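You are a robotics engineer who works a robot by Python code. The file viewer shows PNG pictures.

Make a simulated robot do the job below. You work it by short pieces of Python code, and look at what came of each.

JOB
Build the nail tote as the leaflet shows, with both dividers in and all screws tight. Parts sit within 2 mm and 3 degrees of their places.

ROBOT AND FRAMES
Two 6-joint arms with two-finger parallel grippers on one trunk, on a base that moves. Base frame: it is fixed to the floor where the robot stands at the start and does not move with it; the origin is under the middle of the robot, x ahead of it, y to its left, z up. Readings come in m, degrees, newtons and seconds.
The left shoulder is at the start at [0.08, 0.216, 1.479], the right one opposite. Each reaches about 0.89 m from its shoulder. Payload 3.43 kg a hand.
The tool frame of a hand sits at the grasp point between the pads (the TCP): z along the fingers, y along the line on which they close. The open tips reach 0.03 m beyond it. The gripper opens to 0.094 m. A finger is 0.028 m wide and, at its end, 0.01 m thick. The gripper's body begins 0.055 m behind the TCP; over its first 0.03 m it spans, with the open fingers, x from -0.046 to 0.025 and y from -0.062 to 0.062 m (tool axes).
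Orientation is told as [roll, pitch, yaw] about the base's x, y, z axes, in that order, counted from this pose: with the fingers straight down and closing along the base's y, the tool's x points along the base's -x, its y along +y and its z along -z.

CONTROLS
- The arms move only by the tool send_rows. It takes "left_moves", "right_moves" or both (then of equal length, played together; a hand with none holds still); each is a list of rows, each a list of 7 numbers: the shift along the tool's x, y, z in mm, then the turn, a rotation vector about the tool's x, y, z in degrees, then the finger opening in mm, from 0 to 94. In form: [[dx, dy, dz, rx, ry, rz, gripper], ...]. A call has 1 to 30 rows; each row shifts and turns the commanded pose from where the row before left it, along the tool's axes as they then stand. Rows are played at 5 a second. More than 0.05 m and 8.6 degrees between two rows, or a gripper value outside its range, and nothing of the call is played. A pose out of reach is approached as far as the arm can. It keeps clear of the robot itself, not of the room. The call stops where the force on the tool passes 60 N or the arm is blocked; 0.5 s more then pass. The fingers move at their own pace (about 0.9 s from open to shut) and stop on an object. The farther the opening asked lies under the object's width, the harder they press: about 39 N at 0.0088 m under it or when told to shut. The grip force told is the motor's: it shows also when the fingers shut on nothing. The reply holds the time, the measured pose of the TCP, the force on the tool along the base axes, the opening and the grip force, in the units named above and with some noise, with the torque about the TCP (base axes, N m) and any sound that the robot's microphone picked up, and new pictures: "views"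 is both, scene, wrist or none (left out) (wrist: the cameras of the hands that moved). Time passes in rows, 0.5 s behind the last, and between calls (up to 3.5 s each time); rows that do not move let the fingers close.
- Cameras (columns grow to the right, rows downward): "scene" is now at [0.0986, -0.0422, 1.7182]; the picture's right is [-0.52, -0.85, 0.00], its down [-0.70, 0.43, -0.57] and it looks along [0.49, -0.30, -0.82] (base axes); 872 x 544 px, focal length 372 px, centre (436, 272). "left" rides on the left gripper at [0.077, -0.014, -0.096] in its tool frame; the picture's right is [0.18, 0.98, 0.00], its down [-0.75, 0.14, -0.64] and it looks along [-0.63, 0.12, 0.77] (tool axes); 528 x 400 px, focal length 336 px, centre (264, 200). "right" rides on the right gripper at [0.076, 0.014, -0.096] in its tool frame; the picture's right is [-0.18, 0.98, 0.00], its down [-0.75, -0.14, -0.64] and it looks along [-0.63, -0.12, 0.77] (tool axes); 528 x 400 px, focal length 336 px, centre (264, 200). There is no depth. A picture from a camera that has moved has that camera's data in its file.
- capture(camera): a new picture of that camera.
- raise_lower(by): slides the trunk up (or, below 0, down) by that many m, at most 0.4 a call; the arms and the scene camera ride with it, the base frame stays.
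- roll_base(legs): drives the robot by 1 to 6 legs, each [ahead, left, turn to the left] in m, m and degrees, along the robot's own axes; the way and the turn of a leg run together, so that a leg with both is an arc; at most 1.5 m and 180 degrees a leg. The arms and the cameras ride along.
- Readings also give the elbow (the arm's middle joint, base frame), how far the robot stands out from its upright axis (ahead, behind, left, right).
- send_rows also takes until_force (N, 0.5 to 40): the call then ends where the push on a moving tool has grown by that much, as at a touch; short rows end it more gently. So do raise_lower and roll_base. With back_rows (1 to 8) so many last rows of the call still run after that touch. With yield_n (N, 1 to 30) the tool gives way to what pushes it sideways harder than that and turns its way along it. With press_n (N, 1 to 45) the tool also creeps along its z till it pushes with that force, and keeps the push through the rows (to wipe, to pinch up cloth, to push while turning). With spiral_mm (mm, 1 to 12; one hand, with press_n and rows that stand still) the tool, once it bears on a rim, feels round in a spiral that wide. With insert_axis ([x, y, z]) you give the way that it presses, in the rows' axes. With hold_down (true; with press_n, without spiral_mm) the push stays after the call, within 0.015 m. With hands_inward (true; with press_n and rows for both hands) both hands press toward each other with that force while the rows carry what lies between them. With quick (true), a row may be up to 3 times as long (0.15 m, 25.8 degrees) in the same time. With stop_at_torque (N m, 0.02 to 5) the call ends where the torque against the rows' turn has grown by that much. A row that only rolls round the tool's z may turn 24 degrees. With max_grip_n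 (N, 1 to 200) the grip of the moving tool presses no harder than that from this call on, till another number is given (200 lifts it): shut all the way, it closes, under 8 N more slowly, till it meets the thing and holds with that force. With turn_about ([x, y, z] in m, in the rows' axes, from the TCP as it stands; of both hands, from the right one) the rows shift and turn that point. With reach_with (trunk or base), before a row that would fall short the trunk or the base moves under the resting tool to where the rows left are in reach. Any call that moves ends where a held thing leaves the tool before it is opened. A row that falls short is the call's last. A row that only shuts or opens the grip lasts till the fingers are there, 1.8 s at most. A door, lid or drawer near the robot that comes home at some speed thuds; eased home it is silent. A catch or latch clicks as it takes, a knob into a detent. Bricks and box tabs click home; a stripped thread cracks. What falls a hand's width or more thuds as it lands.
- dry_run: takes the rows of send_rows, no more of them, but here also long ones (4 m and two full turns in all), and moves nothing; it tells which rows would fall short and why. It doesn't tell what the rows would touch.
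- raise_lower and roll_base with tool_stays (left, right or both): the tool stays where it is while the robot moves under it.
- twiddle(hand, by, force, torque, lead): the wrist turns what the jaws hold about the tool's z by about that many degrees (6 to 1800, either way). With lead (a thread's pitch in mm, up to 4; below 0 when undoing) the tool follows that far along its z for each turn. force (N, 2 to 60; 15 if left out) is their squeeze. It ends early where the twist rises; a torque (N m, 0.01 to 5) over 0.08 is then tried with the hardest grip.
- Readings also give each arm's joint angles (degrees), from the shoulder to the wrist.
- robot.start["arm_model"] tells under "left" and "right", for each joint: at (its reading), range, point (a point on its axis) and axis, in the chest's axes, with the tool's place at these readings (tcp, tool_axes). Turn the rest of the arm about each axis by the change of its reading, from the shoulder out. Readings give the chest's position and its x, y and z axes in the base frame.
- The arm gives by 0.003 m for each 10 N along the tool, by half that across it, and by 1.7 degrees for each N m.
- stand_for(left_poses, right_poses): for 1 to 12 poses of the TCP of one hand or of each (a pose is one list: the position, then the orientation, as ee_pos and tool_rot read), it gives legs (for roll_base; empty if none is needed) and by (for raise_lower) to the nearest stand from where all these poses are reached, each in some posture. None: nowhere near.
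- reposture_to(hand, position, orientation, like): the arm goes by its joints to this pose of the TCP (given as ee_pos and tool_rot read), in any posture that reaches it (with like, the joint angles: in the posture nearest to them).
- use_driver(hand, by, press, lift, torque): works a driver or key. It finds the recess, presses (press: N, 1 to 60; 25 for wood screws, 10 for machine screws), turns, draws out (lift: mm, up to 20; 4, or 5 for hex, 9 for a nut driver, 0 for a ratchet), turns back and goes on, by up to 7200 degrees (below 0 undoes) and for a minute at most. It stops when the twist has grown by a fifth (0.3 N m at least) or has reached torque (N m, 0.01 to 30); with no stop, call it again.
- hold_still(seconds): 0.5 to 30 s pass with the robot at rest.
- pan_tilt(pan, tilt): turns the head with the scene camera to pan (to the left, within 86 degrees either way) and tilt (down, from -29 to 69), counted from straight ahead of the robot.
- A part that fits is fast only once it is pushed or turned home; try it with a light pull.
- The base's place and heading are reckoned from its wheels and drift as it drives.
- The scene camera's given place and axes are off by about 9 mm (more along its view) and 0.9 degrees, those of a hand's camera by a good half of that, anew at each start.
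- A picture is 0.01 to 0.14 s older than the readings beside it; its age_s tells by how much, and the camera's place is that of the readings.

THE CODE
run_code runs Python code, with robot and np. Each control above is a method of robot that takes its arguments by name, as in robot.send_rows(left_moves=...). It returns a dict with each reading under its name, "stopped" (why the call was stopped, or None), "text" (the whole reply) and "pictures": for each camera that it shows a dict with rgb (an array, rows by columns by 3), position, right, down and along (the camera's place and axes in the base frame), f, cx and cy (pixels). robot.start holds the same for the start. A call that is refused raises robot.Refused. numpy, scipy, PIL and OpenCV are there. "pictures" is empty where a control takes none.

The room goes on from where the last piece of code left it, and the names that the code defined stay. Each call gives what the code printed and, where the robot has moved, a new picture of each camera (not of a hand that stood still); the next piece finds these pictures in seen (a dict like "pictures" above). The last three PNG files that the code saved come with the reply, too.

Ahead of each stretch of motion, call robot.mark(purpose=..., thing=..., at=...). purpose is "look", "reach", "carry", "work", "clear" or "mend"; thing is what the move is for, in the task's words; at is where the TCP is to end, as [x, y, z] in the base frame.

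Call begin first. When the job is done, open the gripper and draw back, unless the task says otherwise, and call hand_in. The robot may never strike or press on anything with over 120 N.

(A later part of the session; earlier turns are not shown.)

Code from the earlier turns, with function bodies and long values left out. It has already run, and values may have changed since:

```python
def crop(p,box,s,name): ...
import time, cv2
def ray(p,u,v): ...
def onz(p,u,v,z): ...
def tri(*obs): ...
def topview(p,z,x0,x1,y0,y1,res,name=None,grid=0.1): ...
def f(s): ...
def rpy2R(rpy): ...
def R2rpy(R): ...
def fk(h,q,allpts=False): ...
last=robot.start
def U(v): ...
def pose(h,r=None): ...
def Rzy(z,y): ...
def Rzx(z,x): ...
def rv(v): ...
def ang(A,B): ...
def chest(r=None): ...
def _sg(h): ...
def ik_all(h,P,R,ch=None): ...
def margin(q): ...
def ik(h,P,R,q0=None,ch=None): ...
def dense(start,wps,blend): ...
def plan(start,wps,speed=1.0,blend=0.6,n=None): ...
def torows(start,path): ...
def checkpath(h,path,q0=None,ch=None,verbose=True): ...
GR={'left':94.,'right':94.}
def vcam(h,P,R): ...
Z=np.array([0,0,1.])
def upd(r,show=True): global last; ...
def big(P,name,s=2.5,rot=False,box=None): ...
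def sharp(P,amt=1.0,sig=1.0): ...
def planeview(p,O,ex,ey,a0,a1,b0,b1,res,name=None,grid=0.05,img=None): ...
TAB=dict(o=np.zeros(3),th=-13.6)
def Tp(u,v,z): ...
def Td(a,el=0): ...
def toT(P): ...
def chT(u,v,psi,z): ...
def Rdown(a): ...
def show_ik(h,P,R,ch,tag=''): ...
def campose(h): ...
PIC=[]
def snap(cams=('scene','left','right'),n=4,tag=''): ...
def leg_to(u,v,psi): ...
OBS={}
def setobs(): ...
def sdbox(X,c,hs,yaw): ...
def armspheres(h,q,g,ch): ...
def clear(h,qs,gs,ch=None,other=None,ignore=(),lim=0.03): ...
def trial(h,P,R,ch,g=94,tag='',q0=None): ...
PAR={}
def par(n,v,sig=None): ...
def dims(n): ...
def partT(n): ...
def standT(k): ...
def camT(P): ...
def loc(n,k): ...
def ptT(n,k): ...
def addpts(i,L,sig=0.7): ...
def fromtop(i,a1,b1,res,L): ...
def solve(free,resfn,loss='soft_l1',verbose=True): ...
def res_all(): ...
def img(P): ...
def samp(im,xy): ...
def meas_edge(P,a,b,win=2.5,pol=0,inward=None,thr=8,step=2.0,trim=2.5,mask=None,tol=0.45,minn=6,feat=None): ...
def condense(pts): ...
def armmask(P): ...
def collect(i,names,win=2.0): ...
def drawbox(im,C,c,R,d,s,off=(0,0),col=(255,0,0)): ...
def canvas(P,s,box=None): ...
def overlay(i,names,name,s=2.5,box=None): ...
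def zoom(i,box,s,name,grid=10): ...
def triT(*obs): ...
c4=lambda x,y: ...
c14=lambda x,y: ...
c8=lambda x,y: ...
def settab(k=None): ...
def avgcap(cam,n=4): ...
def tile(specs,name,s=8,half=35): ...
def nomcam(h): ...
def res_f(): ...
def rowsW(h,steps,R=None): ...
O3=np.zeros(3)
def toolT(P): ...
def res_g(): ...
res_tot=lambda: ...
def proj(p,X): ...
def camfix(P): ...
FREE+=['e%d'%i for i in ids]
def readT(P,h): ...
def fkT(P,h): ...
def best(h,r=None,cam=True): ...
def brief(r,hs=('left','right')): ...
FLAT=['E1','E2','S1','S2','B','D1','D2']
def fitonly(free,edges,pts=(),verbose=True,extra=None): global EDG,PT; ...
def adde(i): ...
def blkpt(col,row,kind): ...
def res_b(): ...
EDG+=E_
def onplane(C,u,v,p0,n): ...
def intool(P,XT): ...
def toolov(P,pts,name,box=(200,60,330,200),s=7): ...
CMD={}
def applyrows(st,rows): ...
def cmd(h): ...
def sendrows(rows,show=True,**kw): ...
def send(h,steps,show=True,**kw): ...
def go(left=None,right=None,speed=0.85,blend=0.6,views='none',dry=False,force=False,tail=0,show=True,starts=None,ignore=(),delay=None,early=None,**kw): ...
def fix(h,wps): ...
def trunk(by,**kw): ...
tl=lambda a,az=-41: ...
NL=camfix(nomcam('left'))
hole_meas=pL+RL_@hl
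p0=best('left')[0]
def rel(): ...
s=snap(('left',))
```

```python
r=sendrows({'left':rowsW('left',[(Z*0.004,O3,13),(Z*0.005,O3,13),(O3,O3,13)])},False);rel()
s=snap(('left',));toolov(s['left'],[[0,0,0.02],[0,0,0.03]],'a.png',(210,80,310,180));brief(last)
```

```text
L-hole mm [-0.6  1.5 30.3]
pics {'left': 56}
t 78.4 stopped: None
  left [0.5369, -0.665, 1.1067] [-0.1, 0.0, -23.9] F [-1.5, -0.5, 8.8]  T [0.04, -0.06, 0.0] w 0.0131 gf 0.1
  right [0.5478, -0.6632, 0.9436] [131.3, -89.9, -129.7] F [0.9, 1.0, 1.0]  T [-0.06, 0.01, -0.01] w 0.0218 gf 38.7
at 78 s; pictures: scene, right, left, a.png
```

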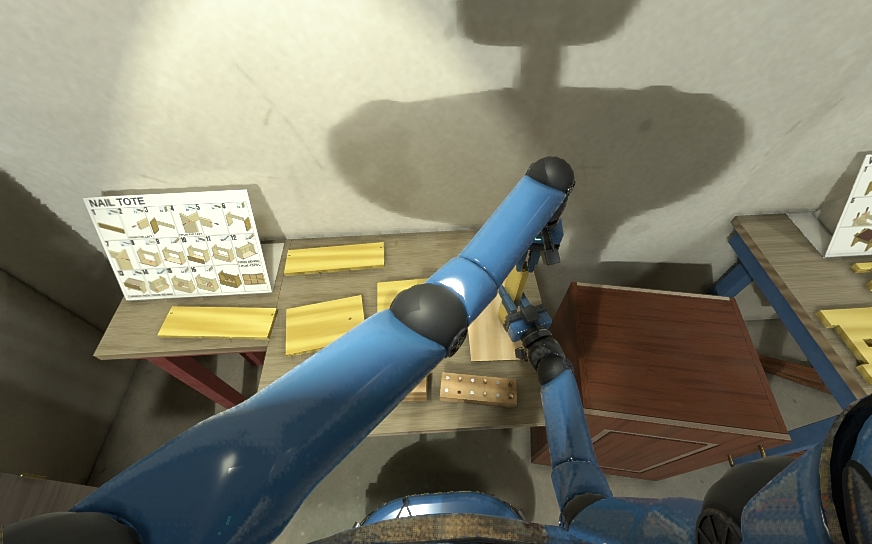

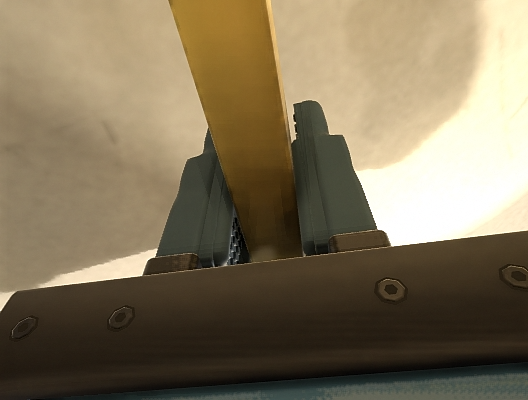

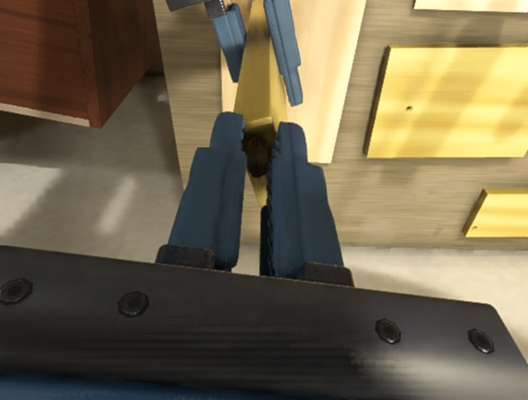

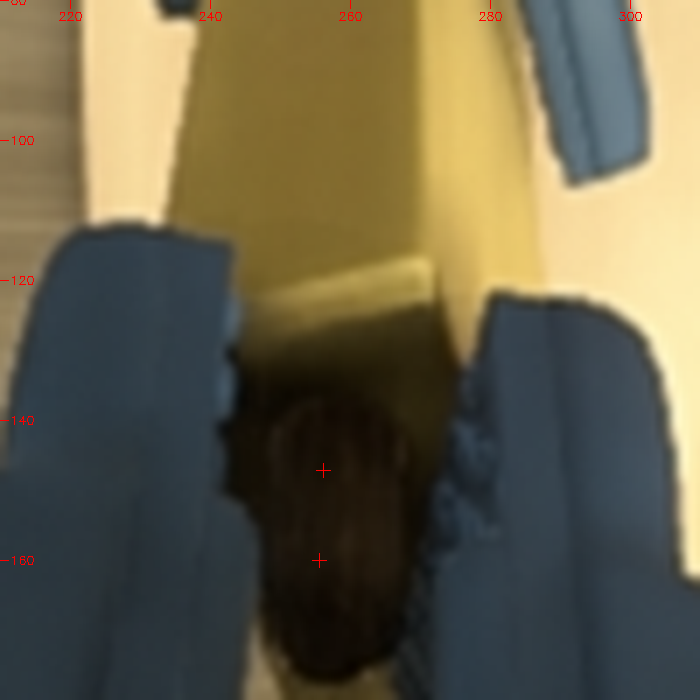

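```python
r=sendrows({'left':rowsW('left',[(Z*0.014,O3,13),(Z*0.014,O3,13),(O3,O3,0),(O3,O3,0)])});rel()
s=snap(('scene','left'));toolov(s['left'],[[0,0,0.03]],'a.png',(210,80,310,180));zoom(s['scene']['id'],(500,235,550,285),14,'b.png')
Rs,t=standT(3)
for h_ in (0,0.010,0.017): print(h_,proj(camT(s['scene']),Rs@(hole_meas+Z*h_)+t))
```

```text
t 80.1 stopped: None
  left [0.5369, -0.6649, 1.1284] [0.0, 0.3, -24.0] F [0.6, 0.2, -0.3] [0.05, -0.27, 0.09] T [0.01, 0.01, 0.0] w 0.0 gf 28.7
  right [0.5494, -0.6634, 0.943] [95.4, -89.6, -93.5] F [-0.1, 0.1, 1.0] [-0.02, 0.35, 0.25] T [-0.04, -0.04, 0.0] w 0.0218 gf 39.4
L-hole mm [-0.1  1.6 53.4]
pics {'scene': 57, 'left': 58}
0 [525.0557 267.342 ]
0.01 [525.9017 264.5038]
0.017 [526.5044 262.4819]
at 80 s; pictures: scene, right, left, a.png, b.png
```

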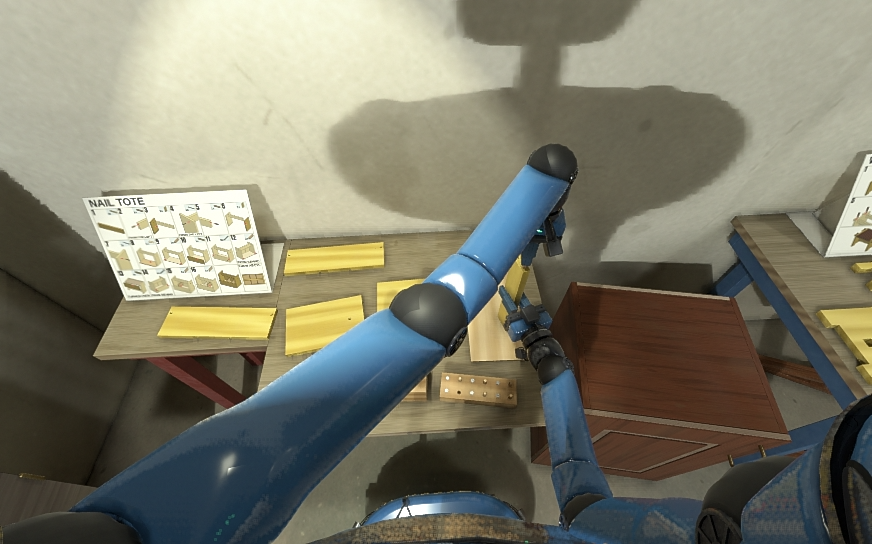

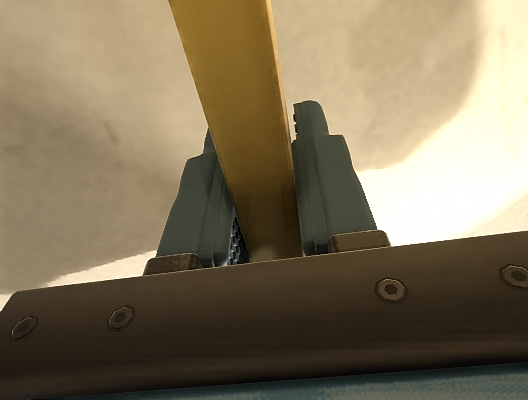

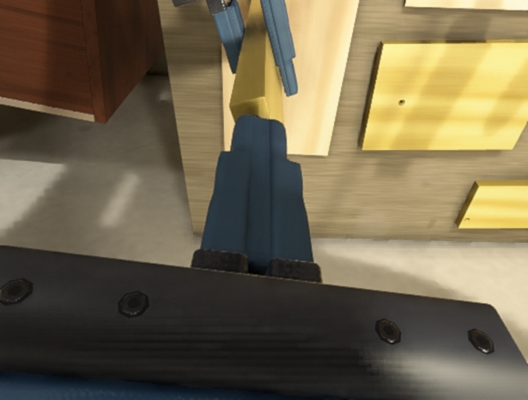

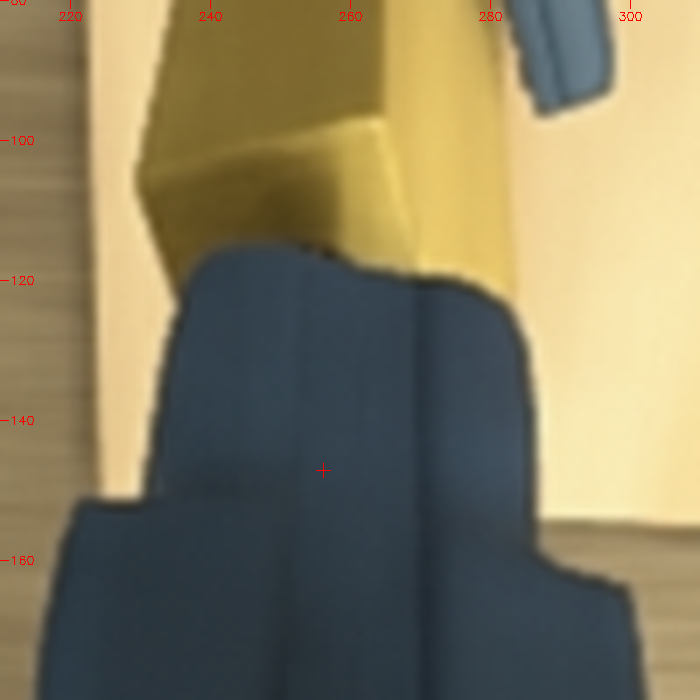

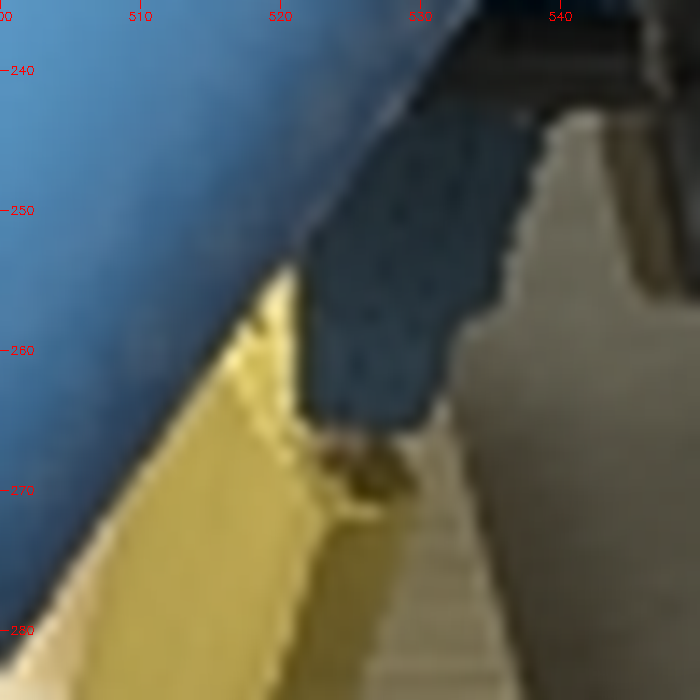

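```python
r=sendrows({'left':rowsW('left',[(np.array([0,-0.0016,-0.003]),O3,0)]+[(-Z*0.003,O3,0)]*5)},until_force=3);rel()
r=sendrows({'left':[[0,0,0,0,0,0,0]]*8},press_n=36);rel()
```

```text
t 81.3 stopped: stopped in row 4 (left hand): the force on the tool changed by as much as was asked; the commanded pose now lies on the row's line, as far along as the tool got
  left [0.5381, -0.6667, 1.1249] [-0.1, 0.3, -24.0] F [-1.0, -0.3, 1.0]  T [0.0, 0.01, -0.02] w 0.0 gf 28.2
  right [0.5494, -0.6633, 0.943] [96.7, -89.7, -95.0] F [0.9, -0.3, -0.1]  T [-0.02, -0.04, -0.01] w 0.0218 gf 39.7
  > stopped in row 4 (left hand): the force on the tool changed by as much as was asked; the commanded pose now lies on the row's line, as far along as the tool got
L-hole mm [ 1.1 -0.  49.8]
t 83.3 stopped: None
  left [0.5361, -0.6672, 1.1187] [-0.5, -0.4, -23.9] F [-1.7, 4.2, 33.6] [-1.9, 3.01, 25.79] T [0.14, 0.12, 0.01] w 0.0 gf 28.6
  right [0.5483, -0.6658, 0.9427] [102.1, -89.4, -100.3] F [5.9, -6.3, -1.2] [4.18, -4.9, -0.05] T [0.18, -0.04, 0.14] w 0.0218 gf 38.9
L-hole mm [-0.7 -0.8 43.5]
at 83 s; pictures: scene, right, left
```

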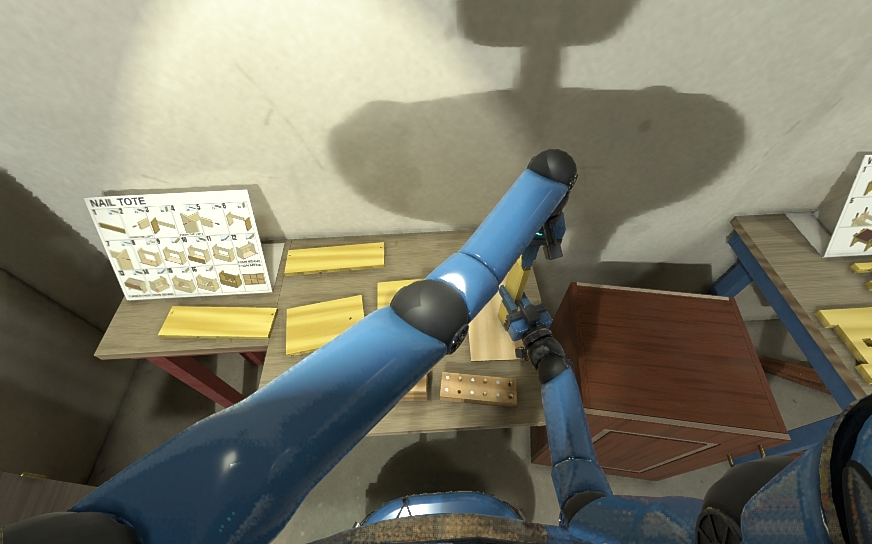

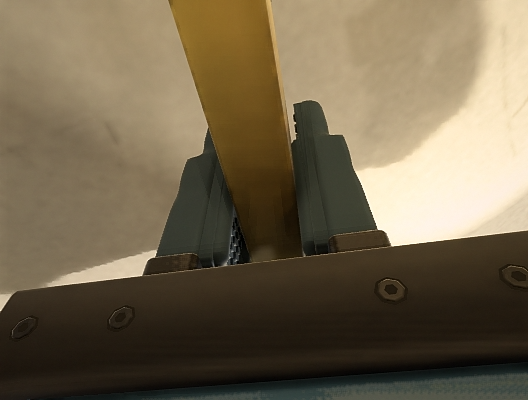

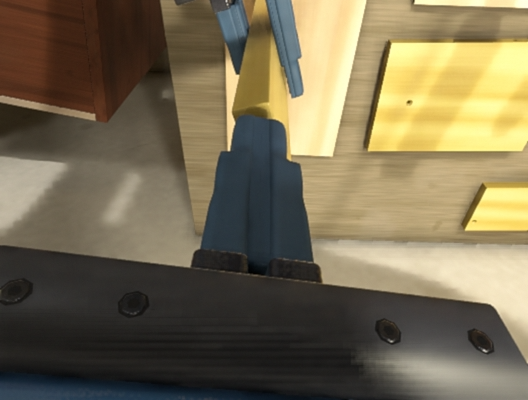

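```python
r=sendrows({'left':rowsW('left',[(np.array([-0.0007,0.001,0]),O3,0)]*2+[(O3,O3,0)]*6)},press_n=45);rel()
```

```text
t 85.2 stopped: None
  left [0.537, -0.6656, 1.1149] [-0.5, -0.5, -23.9] F [-3.5, 4.5, 43.5] [-2.02, 4.2, 42.68] T [0.11, 0.08, -0.01] w 0.0 gf 28.4
  right [0.5481, -0.6653, 0.9427] [111.0, -89.5, -109.4] F [7.3, -7.0, -1.6] [6.2, -6.32, -1.99] T [0.09, -0.06, 0.14] w 0.0218 gf 38.8
L-hole mm [-0.4  1.  38.8]
at 85 s; pictures: scene, right, left
```

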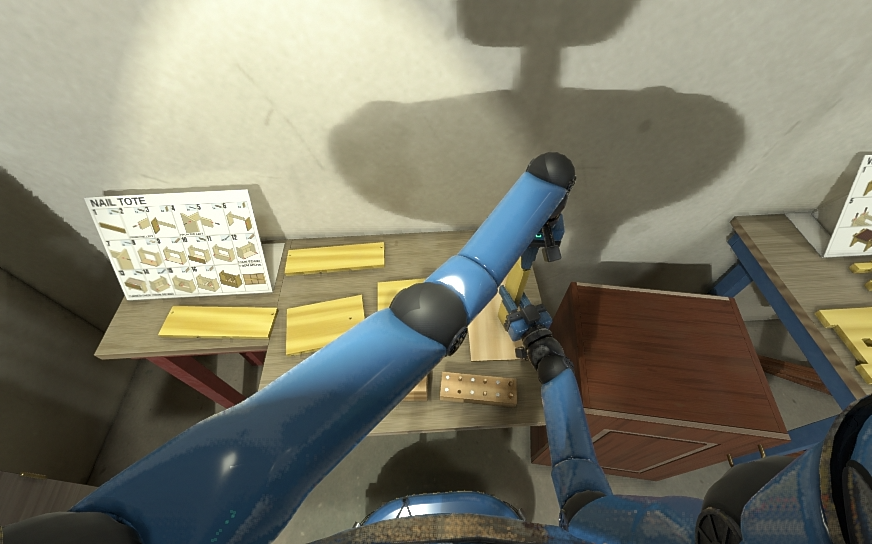

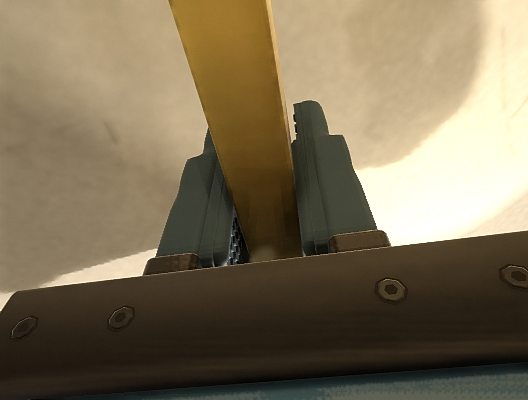

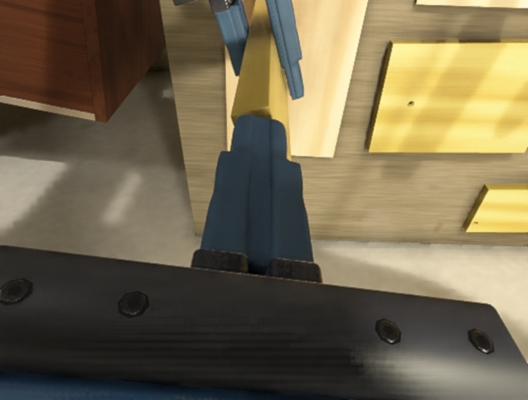

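```python
r=sendrows({'left':rowsW('left',[(np.array([-0.0006,0.0008,0]),O3,0)]+[(O3,O3,0)]*4)},press_n=45);rel()
```

```text
t 86.5 stopped: None
  left [0.5369, -0.6651, 1.1144] [-0.6, -0.6, -23.9] F [-2.4, 3.6, 44.1] [-2.14, 3.6, 44.7] T [0.06, 0.09, 0.01] w 0.0 gf 27.7
  right [0.548, -0.6641, 0.9427] [114.1, -89.7, -112.5] F [6.4, -5.1, -2.8] [6.19, -5.54, -2.84] T [0.06, -0.1, 0.08] w 0.0218 gf 38.9
L-hole mm [-0.6  1.5 38.5]
at 87 s; pictures: scene, right
```

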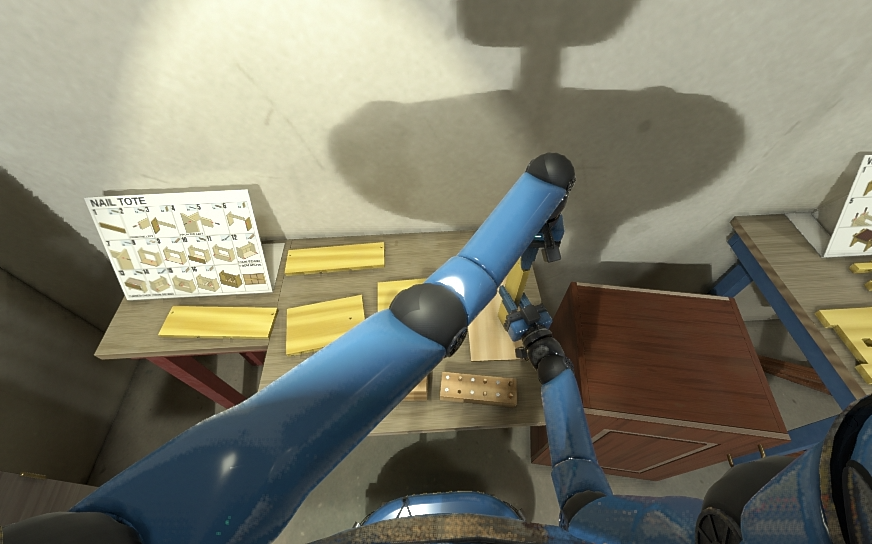

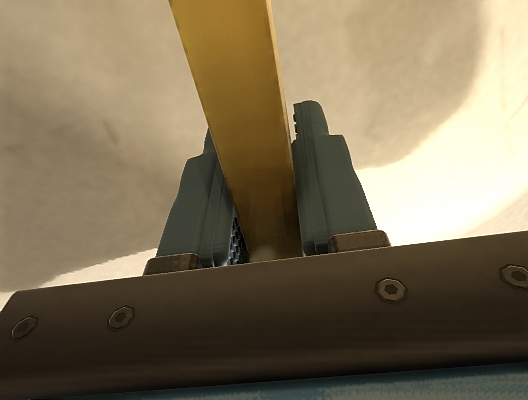

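```python
r=sendrows({'left':rowsW('left',[(np.array([-0.0003,0.0004,-0.0025]),O3,0)]*2+[(O3,O3,0)]*2)});rel()
```

```text
t 87.4 stopped: None
  left [0.5352, -0.6643, 1.1138] [-0.7, -0.9, -23.9] F [-1.1, 3.6, 50.0] [-2.12, 4.04, 50.36] T [0.09, 0.07, -0.02] w 0.0 gf 28.2
  right [0.5476, -0.6638, 0.9427] [144.1, -89.5, -142.4] F [6.7, -5.5, -3.5] [6.73, -6.16, -3.73] T [0.04, -0.18, 0.08] w 0.0218 gf 39.0
L-hole mm [-1.4  1.8 38. ]
at 87 s; pictures: scene, right
```

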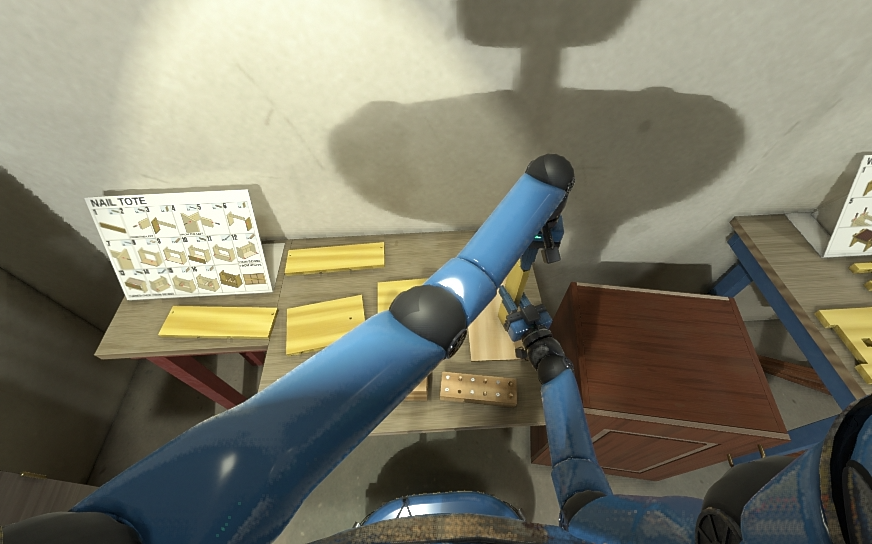

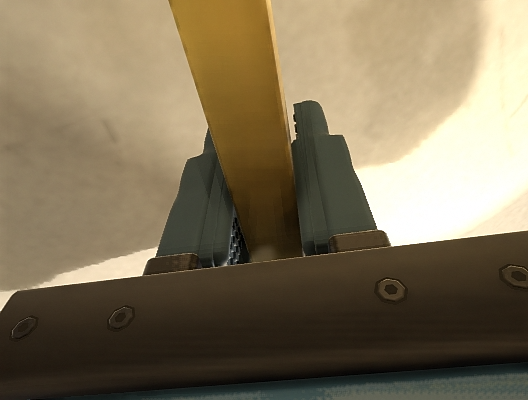

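```python
robot.mark(purpose='clear',thing='dowel',at=(hole_meas+Z*0.075).tolist())
r=sendrows({'left':rowsW('left',[(np.array([0.002,-0.003,0.03]),O3,0),(Z*0.025,O3,10),(Z*0.015,O3,40)])});CMD.clear();rel()
s=snap();toolov(s['left'],[[0,0,0.03]],'a.png',(210,60,310,160));zoom(s['scene']['id'],(500,235,550,285),14,'b.png')
```

```text
t 88.8 stopped: None
  left [0.537, -0.6653, 1.1555] [-0.4, 0.1, -23.9] F [0.3, 0.3, -0.1]  T [0.03, -0.01, 0.02] w 0.0401 gf 0.0
  right [0.5489, -0.6645, 0.9413] [101.3, -89.7, -99.4] F [0.6, -0.3, 0.2]  T [-0.01, -0.02, 0.0] w 0.0218 gf 39.2
L-hole mm [ 0.   1.2 79.4]
pics {'scene': 59, 'left': 60, 'right': 61}
at 89 s; pictures: scene, right, left, a.png, b.png
```

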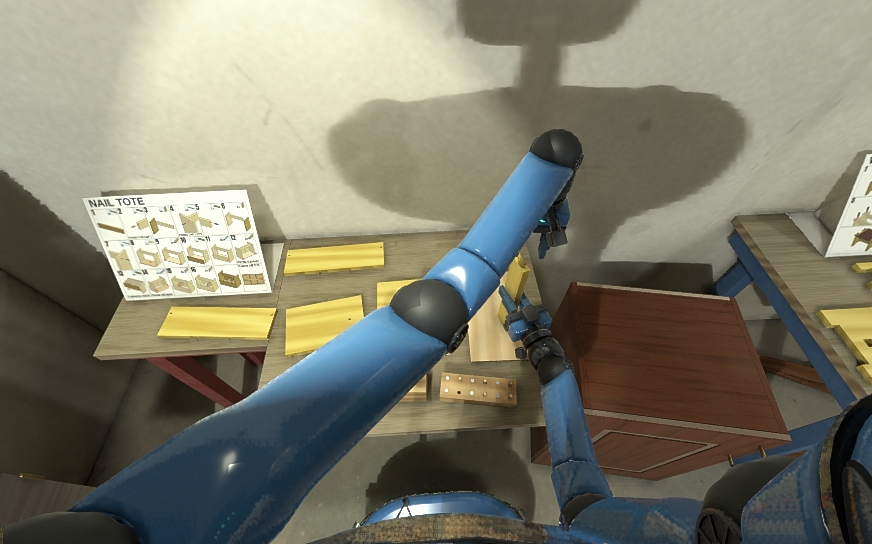

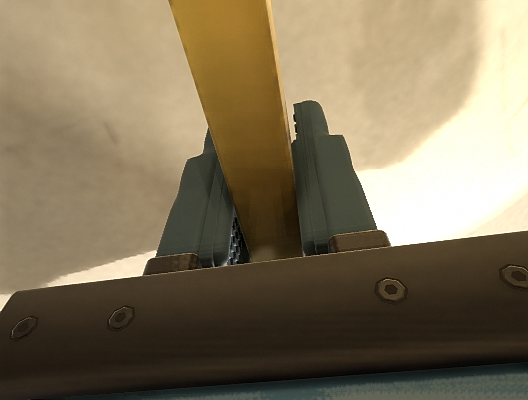

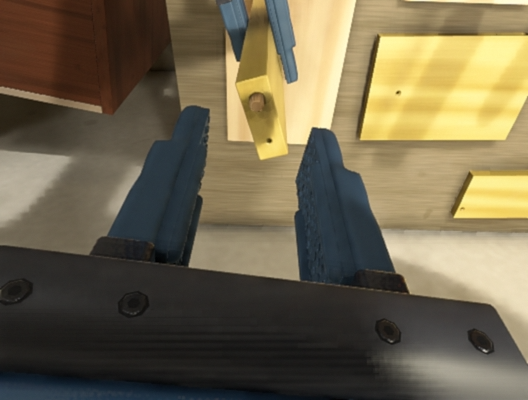

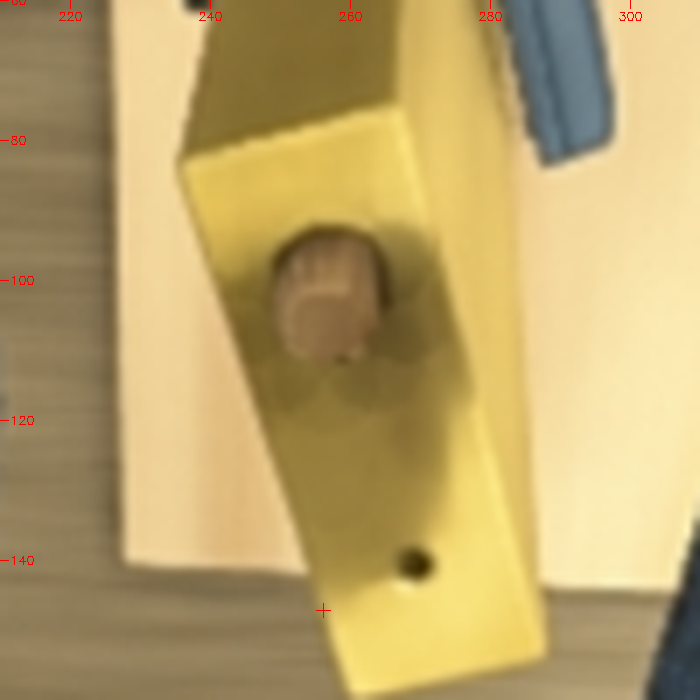

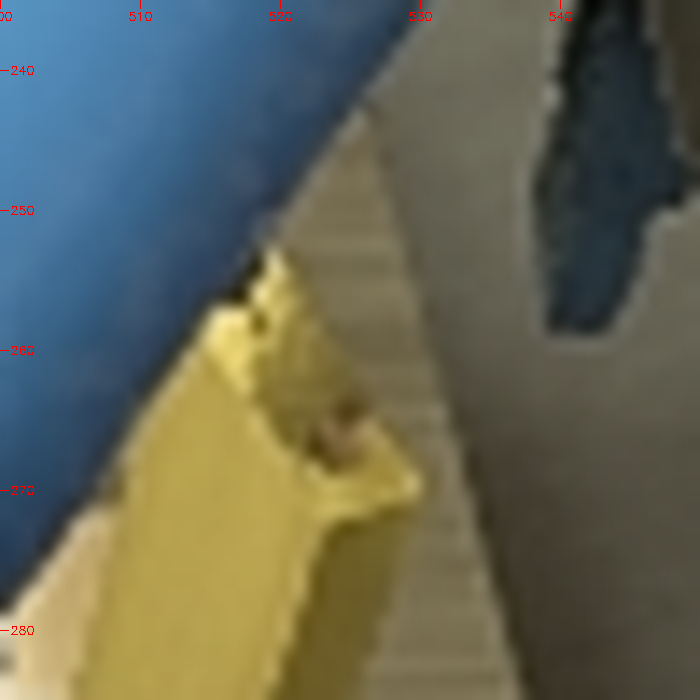

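```python
pL,RL_=best('left');dz=(hole_meas-pL)@RL_[:,2]
f_=lambda u,v,h=0:pL+RL_@onplane(NL,u,v,np.array([0,0,dz-h]),Z)
cs=[f_(*uv) for uv in [(235.5,83),(267,74.3),(288.3,153.5),(261,159.7)]]
print([np.linalg.norm(cs[k]-cs[(k+1)%4]).round(4) for k in range(4)])
db=f_(257.1,99.8);pl_=f_(269.3,140.8);print('dowel',toT(db),'pilot',toT(pl_),np.linalg.norm(db-pl_),np.linalg.norm(db-(cs[0]+cs[1])/2))
for h_ in (0.008,0.010,0.012): print(h_,(f_(256.2,106.3,h_)-db)*1000)
dd=toT(cs[2]+cs[3])-toT(cs[0]+cs[1]);print('yaw',np.degrees(np.arctan2(dd[1],dd[0])),np.degrees(np.arctan2(*(toT(pl_)-toT(db))[[1,0]])))
pr,Rr_=best('right');print('R yaw',np.degrees(np.arctan2(*(rv([0,0,-TAB['th']])@Rr_[:,2])[[1,0]])),'dowel in R',Rr_.T@(db-pr))
DOW1=db.copy()
OBS['handle']=([0.692,-0.514,0.945],[0.025,0.008,0.142],15)
c,R=partT('D1');aD=PAR['D1'][2]+90
WL=[(Tp(0.61,-0.42,1.14),tl(8)@Rdown(-10),50),(Tp(0.66,-0.24,1.04),tl(6,-20)@Rdown(-5),60),(Tp(0.62,-0.04,0.97),Rdown(0),70),(Tp(c[0],c[1],0.88),Rdown(aD),70),(Tp(c[0],c[1],0.846),Rdown(aD),70)]
go(left=WL,dry=True,blend=1.0);
```

```text
[np.float64(0.0171), np.float64(0.0495), np.float64(0.0172), np.float64(0.0494)]
dowel [ 0.6793 -0.5174  1.0757] pilot [ 0.7045 -0.5103  1.0756] 0.026139409773225503 0.011817426167140132
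0.008 [ 0.0303 -0.2643  8.0013]
0.01 [-0.8373  0.015  10.0033]
0.012 [-1.7048  0.2943 12.0052]
yaw 16.055835373675063 15.85741749440148
R yaw 15.680340737425485 dowel in R [-0.134  -0.0007 -0.0118]
left rows 18 min margin -5.0 max step 17.6 end [ 15.   2.   0.  88.   0. -90. -16.]
  near: {'table': (0.012, 'finger', 17)}
left hand would fall short: row 2, 3, 4 (row 2: joint 5 at its end (1 is at the shoulder); short by 0.01 m and 0.0 degrees; another posture of the arm reaches the last pose; with reach_with the robot looks for a place from which the rows are in reach)
at 89 s; pictures: scene
```

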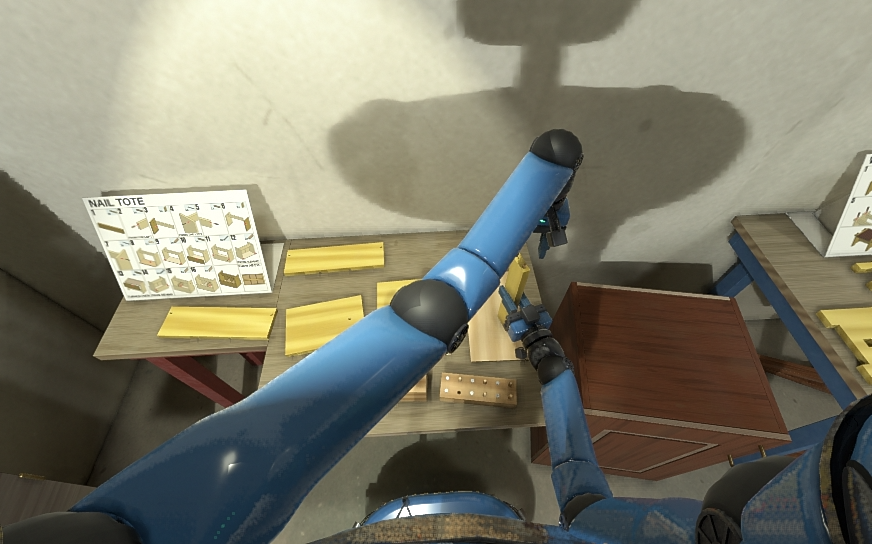

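```python
def dims(n):
    k=n[0];d=PAR['d'+k];return np.array([d[0],d[1],PAR['tp'][0] if k in 'BD' else (0.017 if k=='H' else PAR['t'][0])])
WL=[(Tp(0.71,-0.40,1.125),tl(6,-30)@Rdown(-10),50),(Tp(0.70,-0.22,1.02),tl(6,-15)@Rdown(-5),60),(Tp(0.62,-0.04,0.95),Rdown(0),70),(Tp(c[0],c[1],0.875),Rdown(aD),70),(Tp(c[0],c[1],0.845),Rdown(aD),70)]
robot.mark(purpose='reach',thing='divider',at=Tp(c[0],c[1],0.835).tolist())
r=go(left=WL,blend=1.0)
s=snap(('scene','left'));overlay(s['left']['id'],FLAT,'a.png',2,(0,0,528,300))
```

```text
left rows 18 min margin 4.5 max step 9.4 end [ 15.   2.   0.  88.   0. -90. -16.]
  near: {'handle': (0.028, 'finger', 1), 'table': (0.011, 'finger', 17)}
t 93.0 stopped: None
  left [0.5339, -0.1195, 0.8466] [0.3, 0.0, -14.7] F [0.5, -0.6, -0.1]  T [-0.03, -0.02, -0.01] w 0.07 gf 0.0
  right [0.5487, -0.6643, 0.9412] [84.2, -89.7, -82.6] F [-0.9, 0.1, 1.5]  T [-0.05, 0.06, -0.03] w 0.0218 gf 38.9
   left T [0.5451 0.0128 0.8468] err mm [-1.4  1.8  1.8] deg 0.31
pics {'scene': 62, 'left': 63}
at 93 s; pictures: scene, right, left, a.png
```

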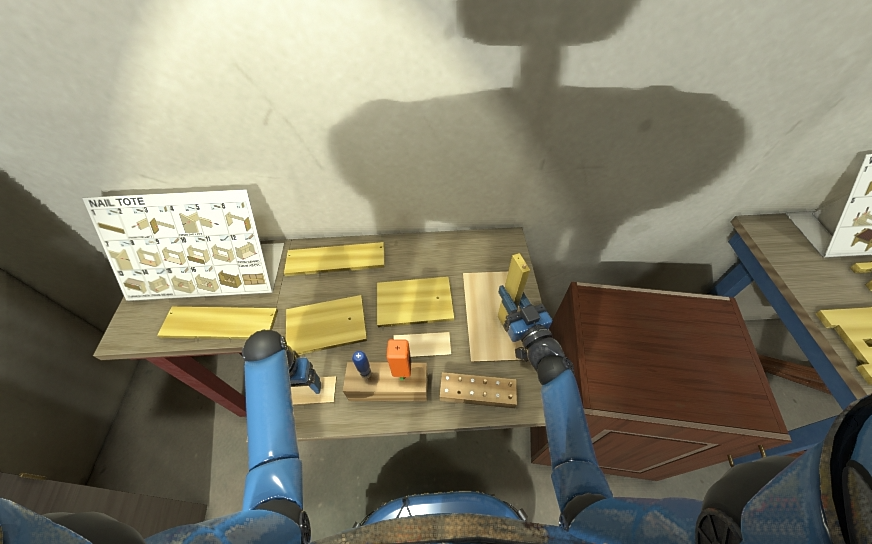

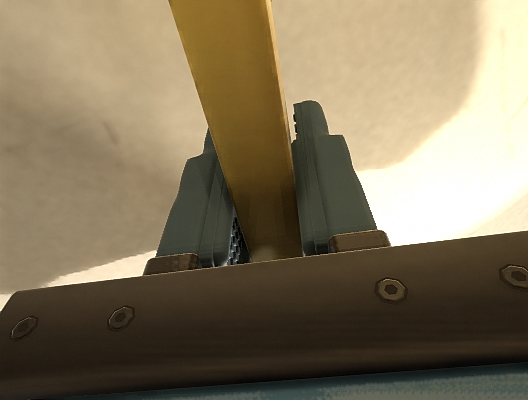

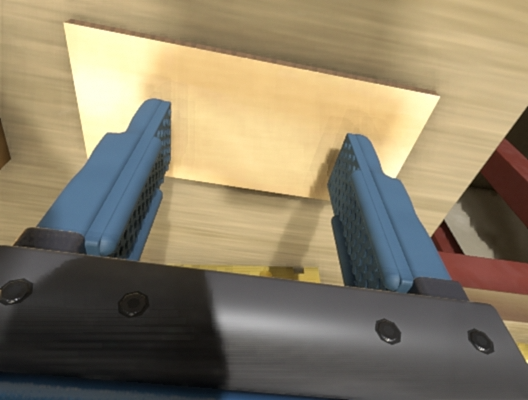

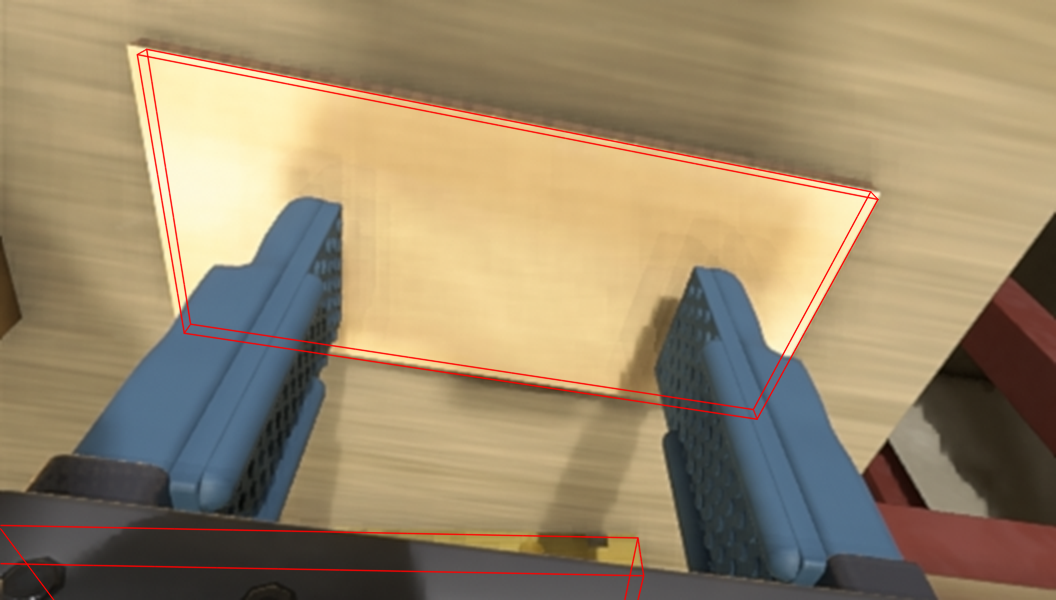

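```python
E_=collect(63,['D1'],6);adde(63);EDG+=E_;print(len(E_))
robot.mark(purpose='carry',thing='divider',at=Tp(0.463,-0.145,0.835).tolist())
r=send('left',[(-Z*0.004,O3,70)]*4,until_force=3);print(toT(best('left')[0]))
r=send('left',[(O3,O3,70)]+[(Td(180)*0.008,O3,70)]+[(Td(180)*0.013,O3,70)]*5+[(Td(180)*0.008,O3,70)],press_n=8);print(toT(best('left')[0]))
s=snap(('scene','left'))
```

```text
4
t 94.4 stopped: stopped in row 4 (left hand): the force on the tool changed by as much as was asked; the commanded pose now lies on the row's line, as far along as the tool got
  left [0.5341, -0.1196, 0.8361] [0.2, -0.2, -14.7] F [-0.2, -0.3, 0.4]  T [0.01, 0.02, 0.02] w 0.07 gf 0.0
  right [0.5486, -0.6642, 0.9412] [94.0, -89.8, -92.2] F [-0.6, 0.0, -0.7]  T [-0.03, -0.02, 0.01] w 0.0218 gf 38.9
  > stopped in row 4 (left hand): the force on the tool changed by as much as was asked; the commanded pose now lies on the row's line, as far along as the tool got
[0.546  0.0123 0.8364]
t 96.4 stopped: None
  left [0.4567, -0.1012, 0.8355] [-0.1, -0.4, -14.7] F [2.3, -1.9, 6.8]  T [-0.23, 0.07, 0.06] w 0.07 gf 0.1
  right [0.5485, -0.6646, 0.9412] [95.6, -89.6, -93.9] F [-0.1, 1.1, 1.3]  T [0.09, 0.07, 0.02] w 0.0218 gf 38.8
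[0.465  0.0114 0.8354]
pics {'scene': 64, 'left': 65}
at 96 s; pictures: scene, right, left
```

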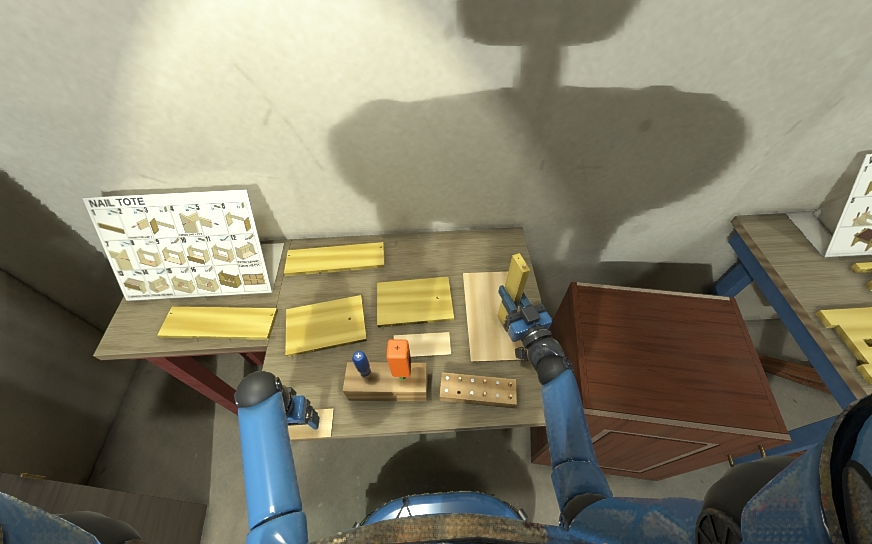

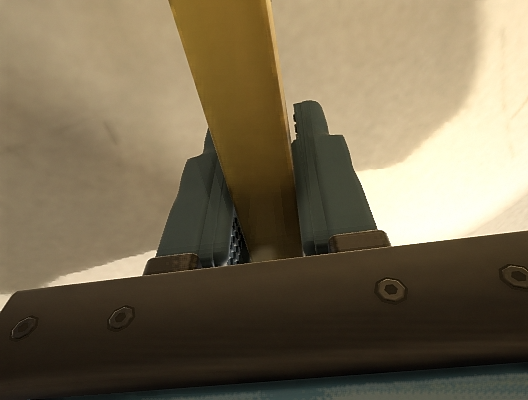

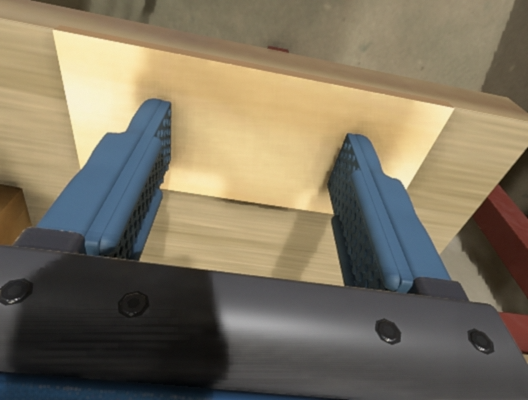

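```python
dv=Td(-90.6)
r=send('left',[(dv*0.01+Td(180)*0.001,O3,70)]+[(dv*0.02,O3,70)]*7+[(dv*0.01,O3,70)],press_n=7);print(toT(best('left')[0]))
s=snap(('scene','left'))
par('D1b',[0.463,-0.149,-91],[.05,.05,10])
for w in (8,2): fitonly(['D1b'],collect(s['left']['id'],['D1b'],w),verbose=w==2)
```

```text
t 98.6 stopped: None
  left [0.4143, -0.2539, 0.8344] [0.0, -0.2, -14.8] F [0.5, 1.9, 8.5]  T [-0.23, 0.14, -0.09] w 0.0695 gf 0.1
  right [0.5485, -0.6642, 0.9412] [94.7, -89.6, -93.1] F [1.3, 0.2, -0.5]  T [-0.03, 0.02, 0.0] w 0.0218 gf 39.4
[ 0.4613 -0.147   0.8354]
pics {'scene': 66, 'left': 67}
rms 2.44
D1b [  0.4624  -0.1478 -91.1692] +- [0.0001 0.0001 0.0651]
at 99 s; pictures: scene, left
```

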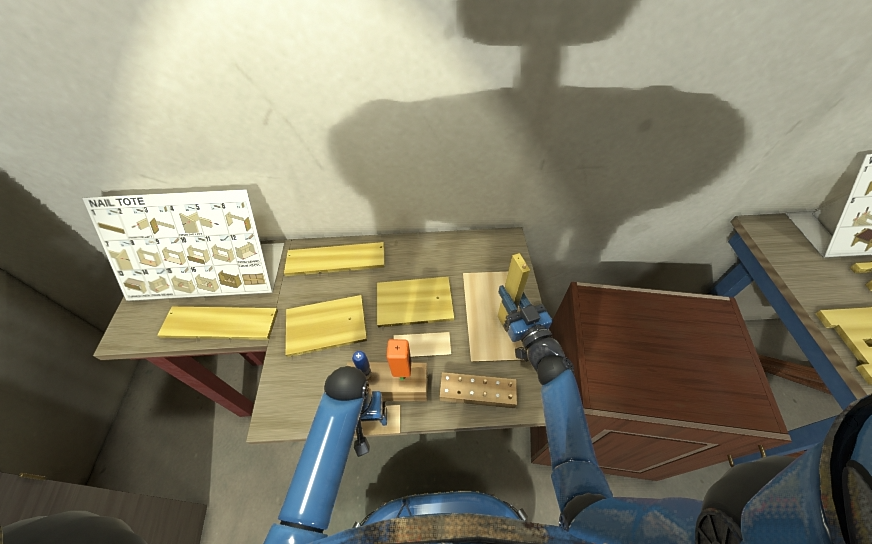

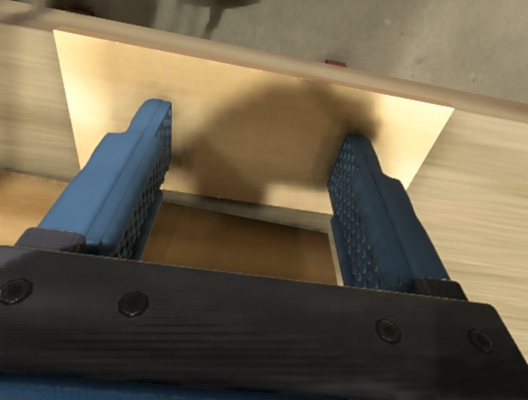

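```python
E_=collect(67,['D1b'],2)+collect(66,['D1b'],1.5);EDG+=E_;adde(67);FREE.append('D1b')
for i in (51,60): EDG+=collect(i,['E2','B','S2'],3);adde(i)
EDG+=collect(62,['E1','E2','S1','S2','B','D2'],1.5)+collect(46,FLAT,1.5)
for k in ('blk','blkh'):
    if k not in FREE: FREE.append(k)
res_tot=lambda:np.concatenate([res_all(),res_f(),res_g(),res_b()])
t0=time.time();solve(FREE,res_tot,verbose=False);settab();ZT=PAR['zt'][0];print(time.time()-t0)
for k in ['st3','c_left','c_scene','zt','tp','fing','dH','dS','dE','dB','dD','hE','hS','blk','blkh','D1b','E1','E2','e47','e48','e49','e51','e60','e63','e67']: print(k,PAR[k])
print(np.sqrt(np.mean(res_all()**2)))
planeview(camT(PIC[65]),np.array([0,0,ZT]),np.array([1.,0,0]),np.array([0,1.,0]),0.40,0.52,-0.1,0.15,0.00025,'a.png',0.02);
```

```text
36.35841917991638
st3 [-0.0013 -0.0002  0.3034]
c_left [ 0.0041  0.0008  0.0038 -0.1687 -0.2726 -0.1803 -0.0013]
c_scene [ 0.0015 -0.0113 -0.022   0.027  -0.8167  0.4069 -0.0003]
zt [0.8002]
tp [0.004]
fing [0.0137 0.0299 0.0007]
dH [0.2698 0.0497]
dS [0.301  0.0908]
dE [0.2106 0.1407]
dB [0.2805 0.1505]
dD [0.1509 0.0642]
hE [0.0384]
hS [0.0077 0.0217]
blk [   0.51     -0.4137 -100.3791]
blkh [0.8321 0.8383 0.8447 0.03  ]
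D1b [  0.4632  -0.1478 -91.1576]
E1 [  0.7253  -0.0246 -81.8529]
E2 [  0.7807  -0.2705 -88.756 ]
e47 [ 0.0007  0.0001 -0.0001 -0.0043  0.0015  0.0422]
e48 [ 0.001  -0.0003 -0.0011 -0.005  -0.0027 -0.0594]
e49 [-0.0003 -0.0002 -0.0009  0.0069  0.022  -0.0071]
e51 [-0.0002 -0.0004  0.0005 -0.0148 -0.013  -0.0033]
e60 [ 0.0002 -0.0001 -0.      0.0172 -0.0015 -0.0395]
e63 [ 0.0007  0.001  -0.0006 -0.0318  0.0351  0.0136]
e67 [-0.0002 -0.0001 -0.0004  0.0132 -0.0066 -0.0057]
0.4566809866703554
at 99 s; pictures: a.png
```

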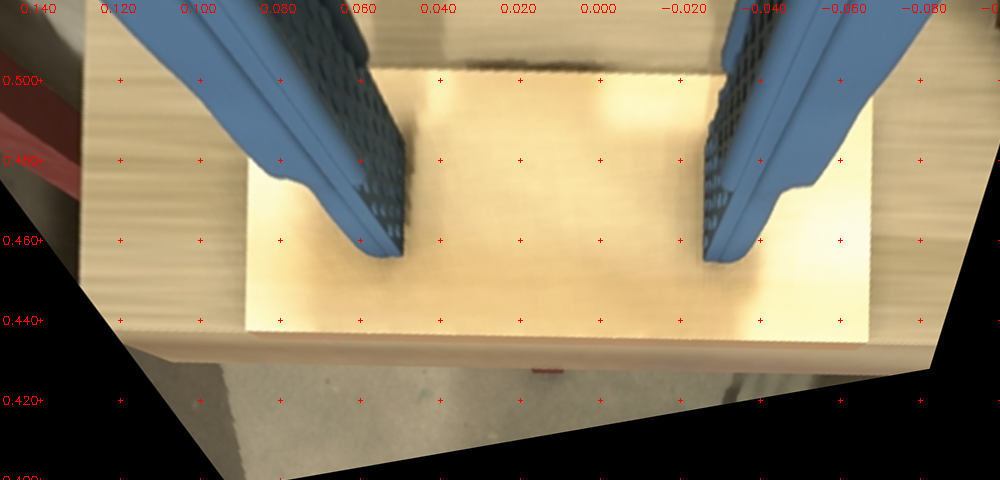

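```python
def dry_to(h,wps):
    st=cmd(h)+(GR[h],);W=fix(h,wps);rows=torows(st,W)
    print(robot.dry_run(**{h+'_moves':rows})['text'][:700])
def Eframe(c,ext):
    """end board: x toward its top, y toward its right (back) edge, z up; odometry frame"""
    return Tp(c[0],c[1],ZT+0.0075),Rzx(Z,Td(ext+180))
for c_,ext in (((0.460,0.07),76),((0.462,0.08),70)):
    cE,RE=Eframe(c_,ext);Pg=cE+RE@[0.088,-0.0415,0];print(toT(Pg))
    for sy in (1,-1):
        Rg=Rzy(RE[:,1],Z*sy)
        show_ik('left',Pg,Rg,chest(),'pinch y=%d'%sy);show_ik('left',Pg-Rg[:,2]*0.07,Rg,chest(),'  pre')
        RE2=Rzx(Z,Td(16+180));cE2=DOW1+Z*0.0075-RE2[:,0]*0.093
        show_ik('left',cE2+RE2@[0.088,-0.0415,0],Rzy(RE2[:,1],Z*sy),chest(),'  place')
```

```text
[ 0.3984 -0.0053  0.8077]
pinch y=1 [([87.0, -11.0, 47.0, 81.0, -96.0, 126.0], 19), ([87.0, -11.0, 47.0, -99.0, 96.0, -54.0], 19), ([-93.0, -33.0, 47.0, -100.0, -87.0, 76.0], 14), ([-93.0, -33.0, 47.0, 80.0, 87.0, -104.0], 14)]
  pre [([113.0, -7.0, 43.0, 59.0, -111.0, 121.0], -6), ([113.0, -7.0, 43.0, -121.0, 111.0, -59.0], -6), ([-67.0, -34.0, 43.0, -127.0, -84.0, 82.0], 31), ([-67.0, -34.0, 43.0, 53.0, 84.0, -98.0], 31)]
  place [([-25.0, 19.0, 72.0, 89.0, -49.0, -179.0], -7), ([-25.0, 19.0, 72.0, -91.0, 49.0, 1.0], 66)]
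pinch y=-1 [([87.0, -11.0, 47.0, 81.0, -96.0, -54.0], 19), ([87.0, -11.0, 47.0, -99.0, 96.0, 126.0], 19), ([-93.0, -33.0, 47.0, -100.0, -87.0, -104.0], 14), ([-93.0, -33.0, 47.0, 80.0, 87.0, 76.0], 14)]
  pre [([113.0, -7.0, 43.0, 59.0, -111.0, -59.0], -6), ([113.0, -7.0, 43.0, -121.0, 111.0, 121.0], -6), ([-67.0, -34.0, 43.0, -127.0, -84.0, -98.0], 31), ([-67.0, -34.0, 43.0, 53.0, 84.0, 82.0], 31)]
  place [([-25.0, 19.0, 72.0, 89.0, -49.0, 1.0], 66), ([-25.0, 19.0, 72.0, -91.0, 49.0, -179.0], -7)]
[0.3929 0.0115 0.8077]
pinch y=1 [([88.0, -5.0, 42.0, 76.0, -100.0, 126.0], 15), ([88.0, -5.0, 42.0, -104.0, 100.0, -54.0], 15), ([-92.0, -34.0, 42.0, -107.0, -88.0, 82.0], 15), ([-92.0, -34.0, 42.0, 73.0, 88.0, -98.0], 15)]
  pre [([108.0, 0.0, 36.0, 59.0, -111.0, 120.0], -1), ([108.0, 0.0, 36.0, -121.0, 111.0, -60.0], -1), ([-72.0, -34.0, 36.0, -127.0, -89.0, 88.0], 26), ([-72.0, -34.0, 36.0, 53.0, 89.0, -92.0], 26)]
  place [([-25.0, 19.0, 72.0, 89.0, -49.0, -179.0], -7), ([-25.0, 19.0, 72.0, -91.0, 49.0, 1.0], 66)]
pinch y=-1 [([88.0, -5.0, 42.0, 76.0, -100.0, -54.0], 15), ([88.0, -5.0, 42.0, -104.0, 100.0, 126.0], 15), ([-92.0, -34.0, 42.0, -107.0, -88.0, -98.0], 15), ([-92.0, -34.0, 42.0, 73.0, 88.0, 82.0], 15)]
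  pre [([108.0, 0.0, 36.0, 59.0, -111.0, -60.0], -1), ([108.0, 0.0, 36.0, -121.0, 111.0, 120.0], -1), ([-72.0, -34.0, 36.0, -127.0, -89.0, -92.0], 26), ([-72.0, -34.0, 36.0, 53.0, 89.0, 88.0], 26)]
  place [([-25.0, 19.0, 72.0, 89.0, -49.0, 1.0], 66), ([-25.0, 19.0, 72.0, -91.0, 49.0, -179.0], -7)]
at 99 s; pictures: none, as the robot has not moved
```

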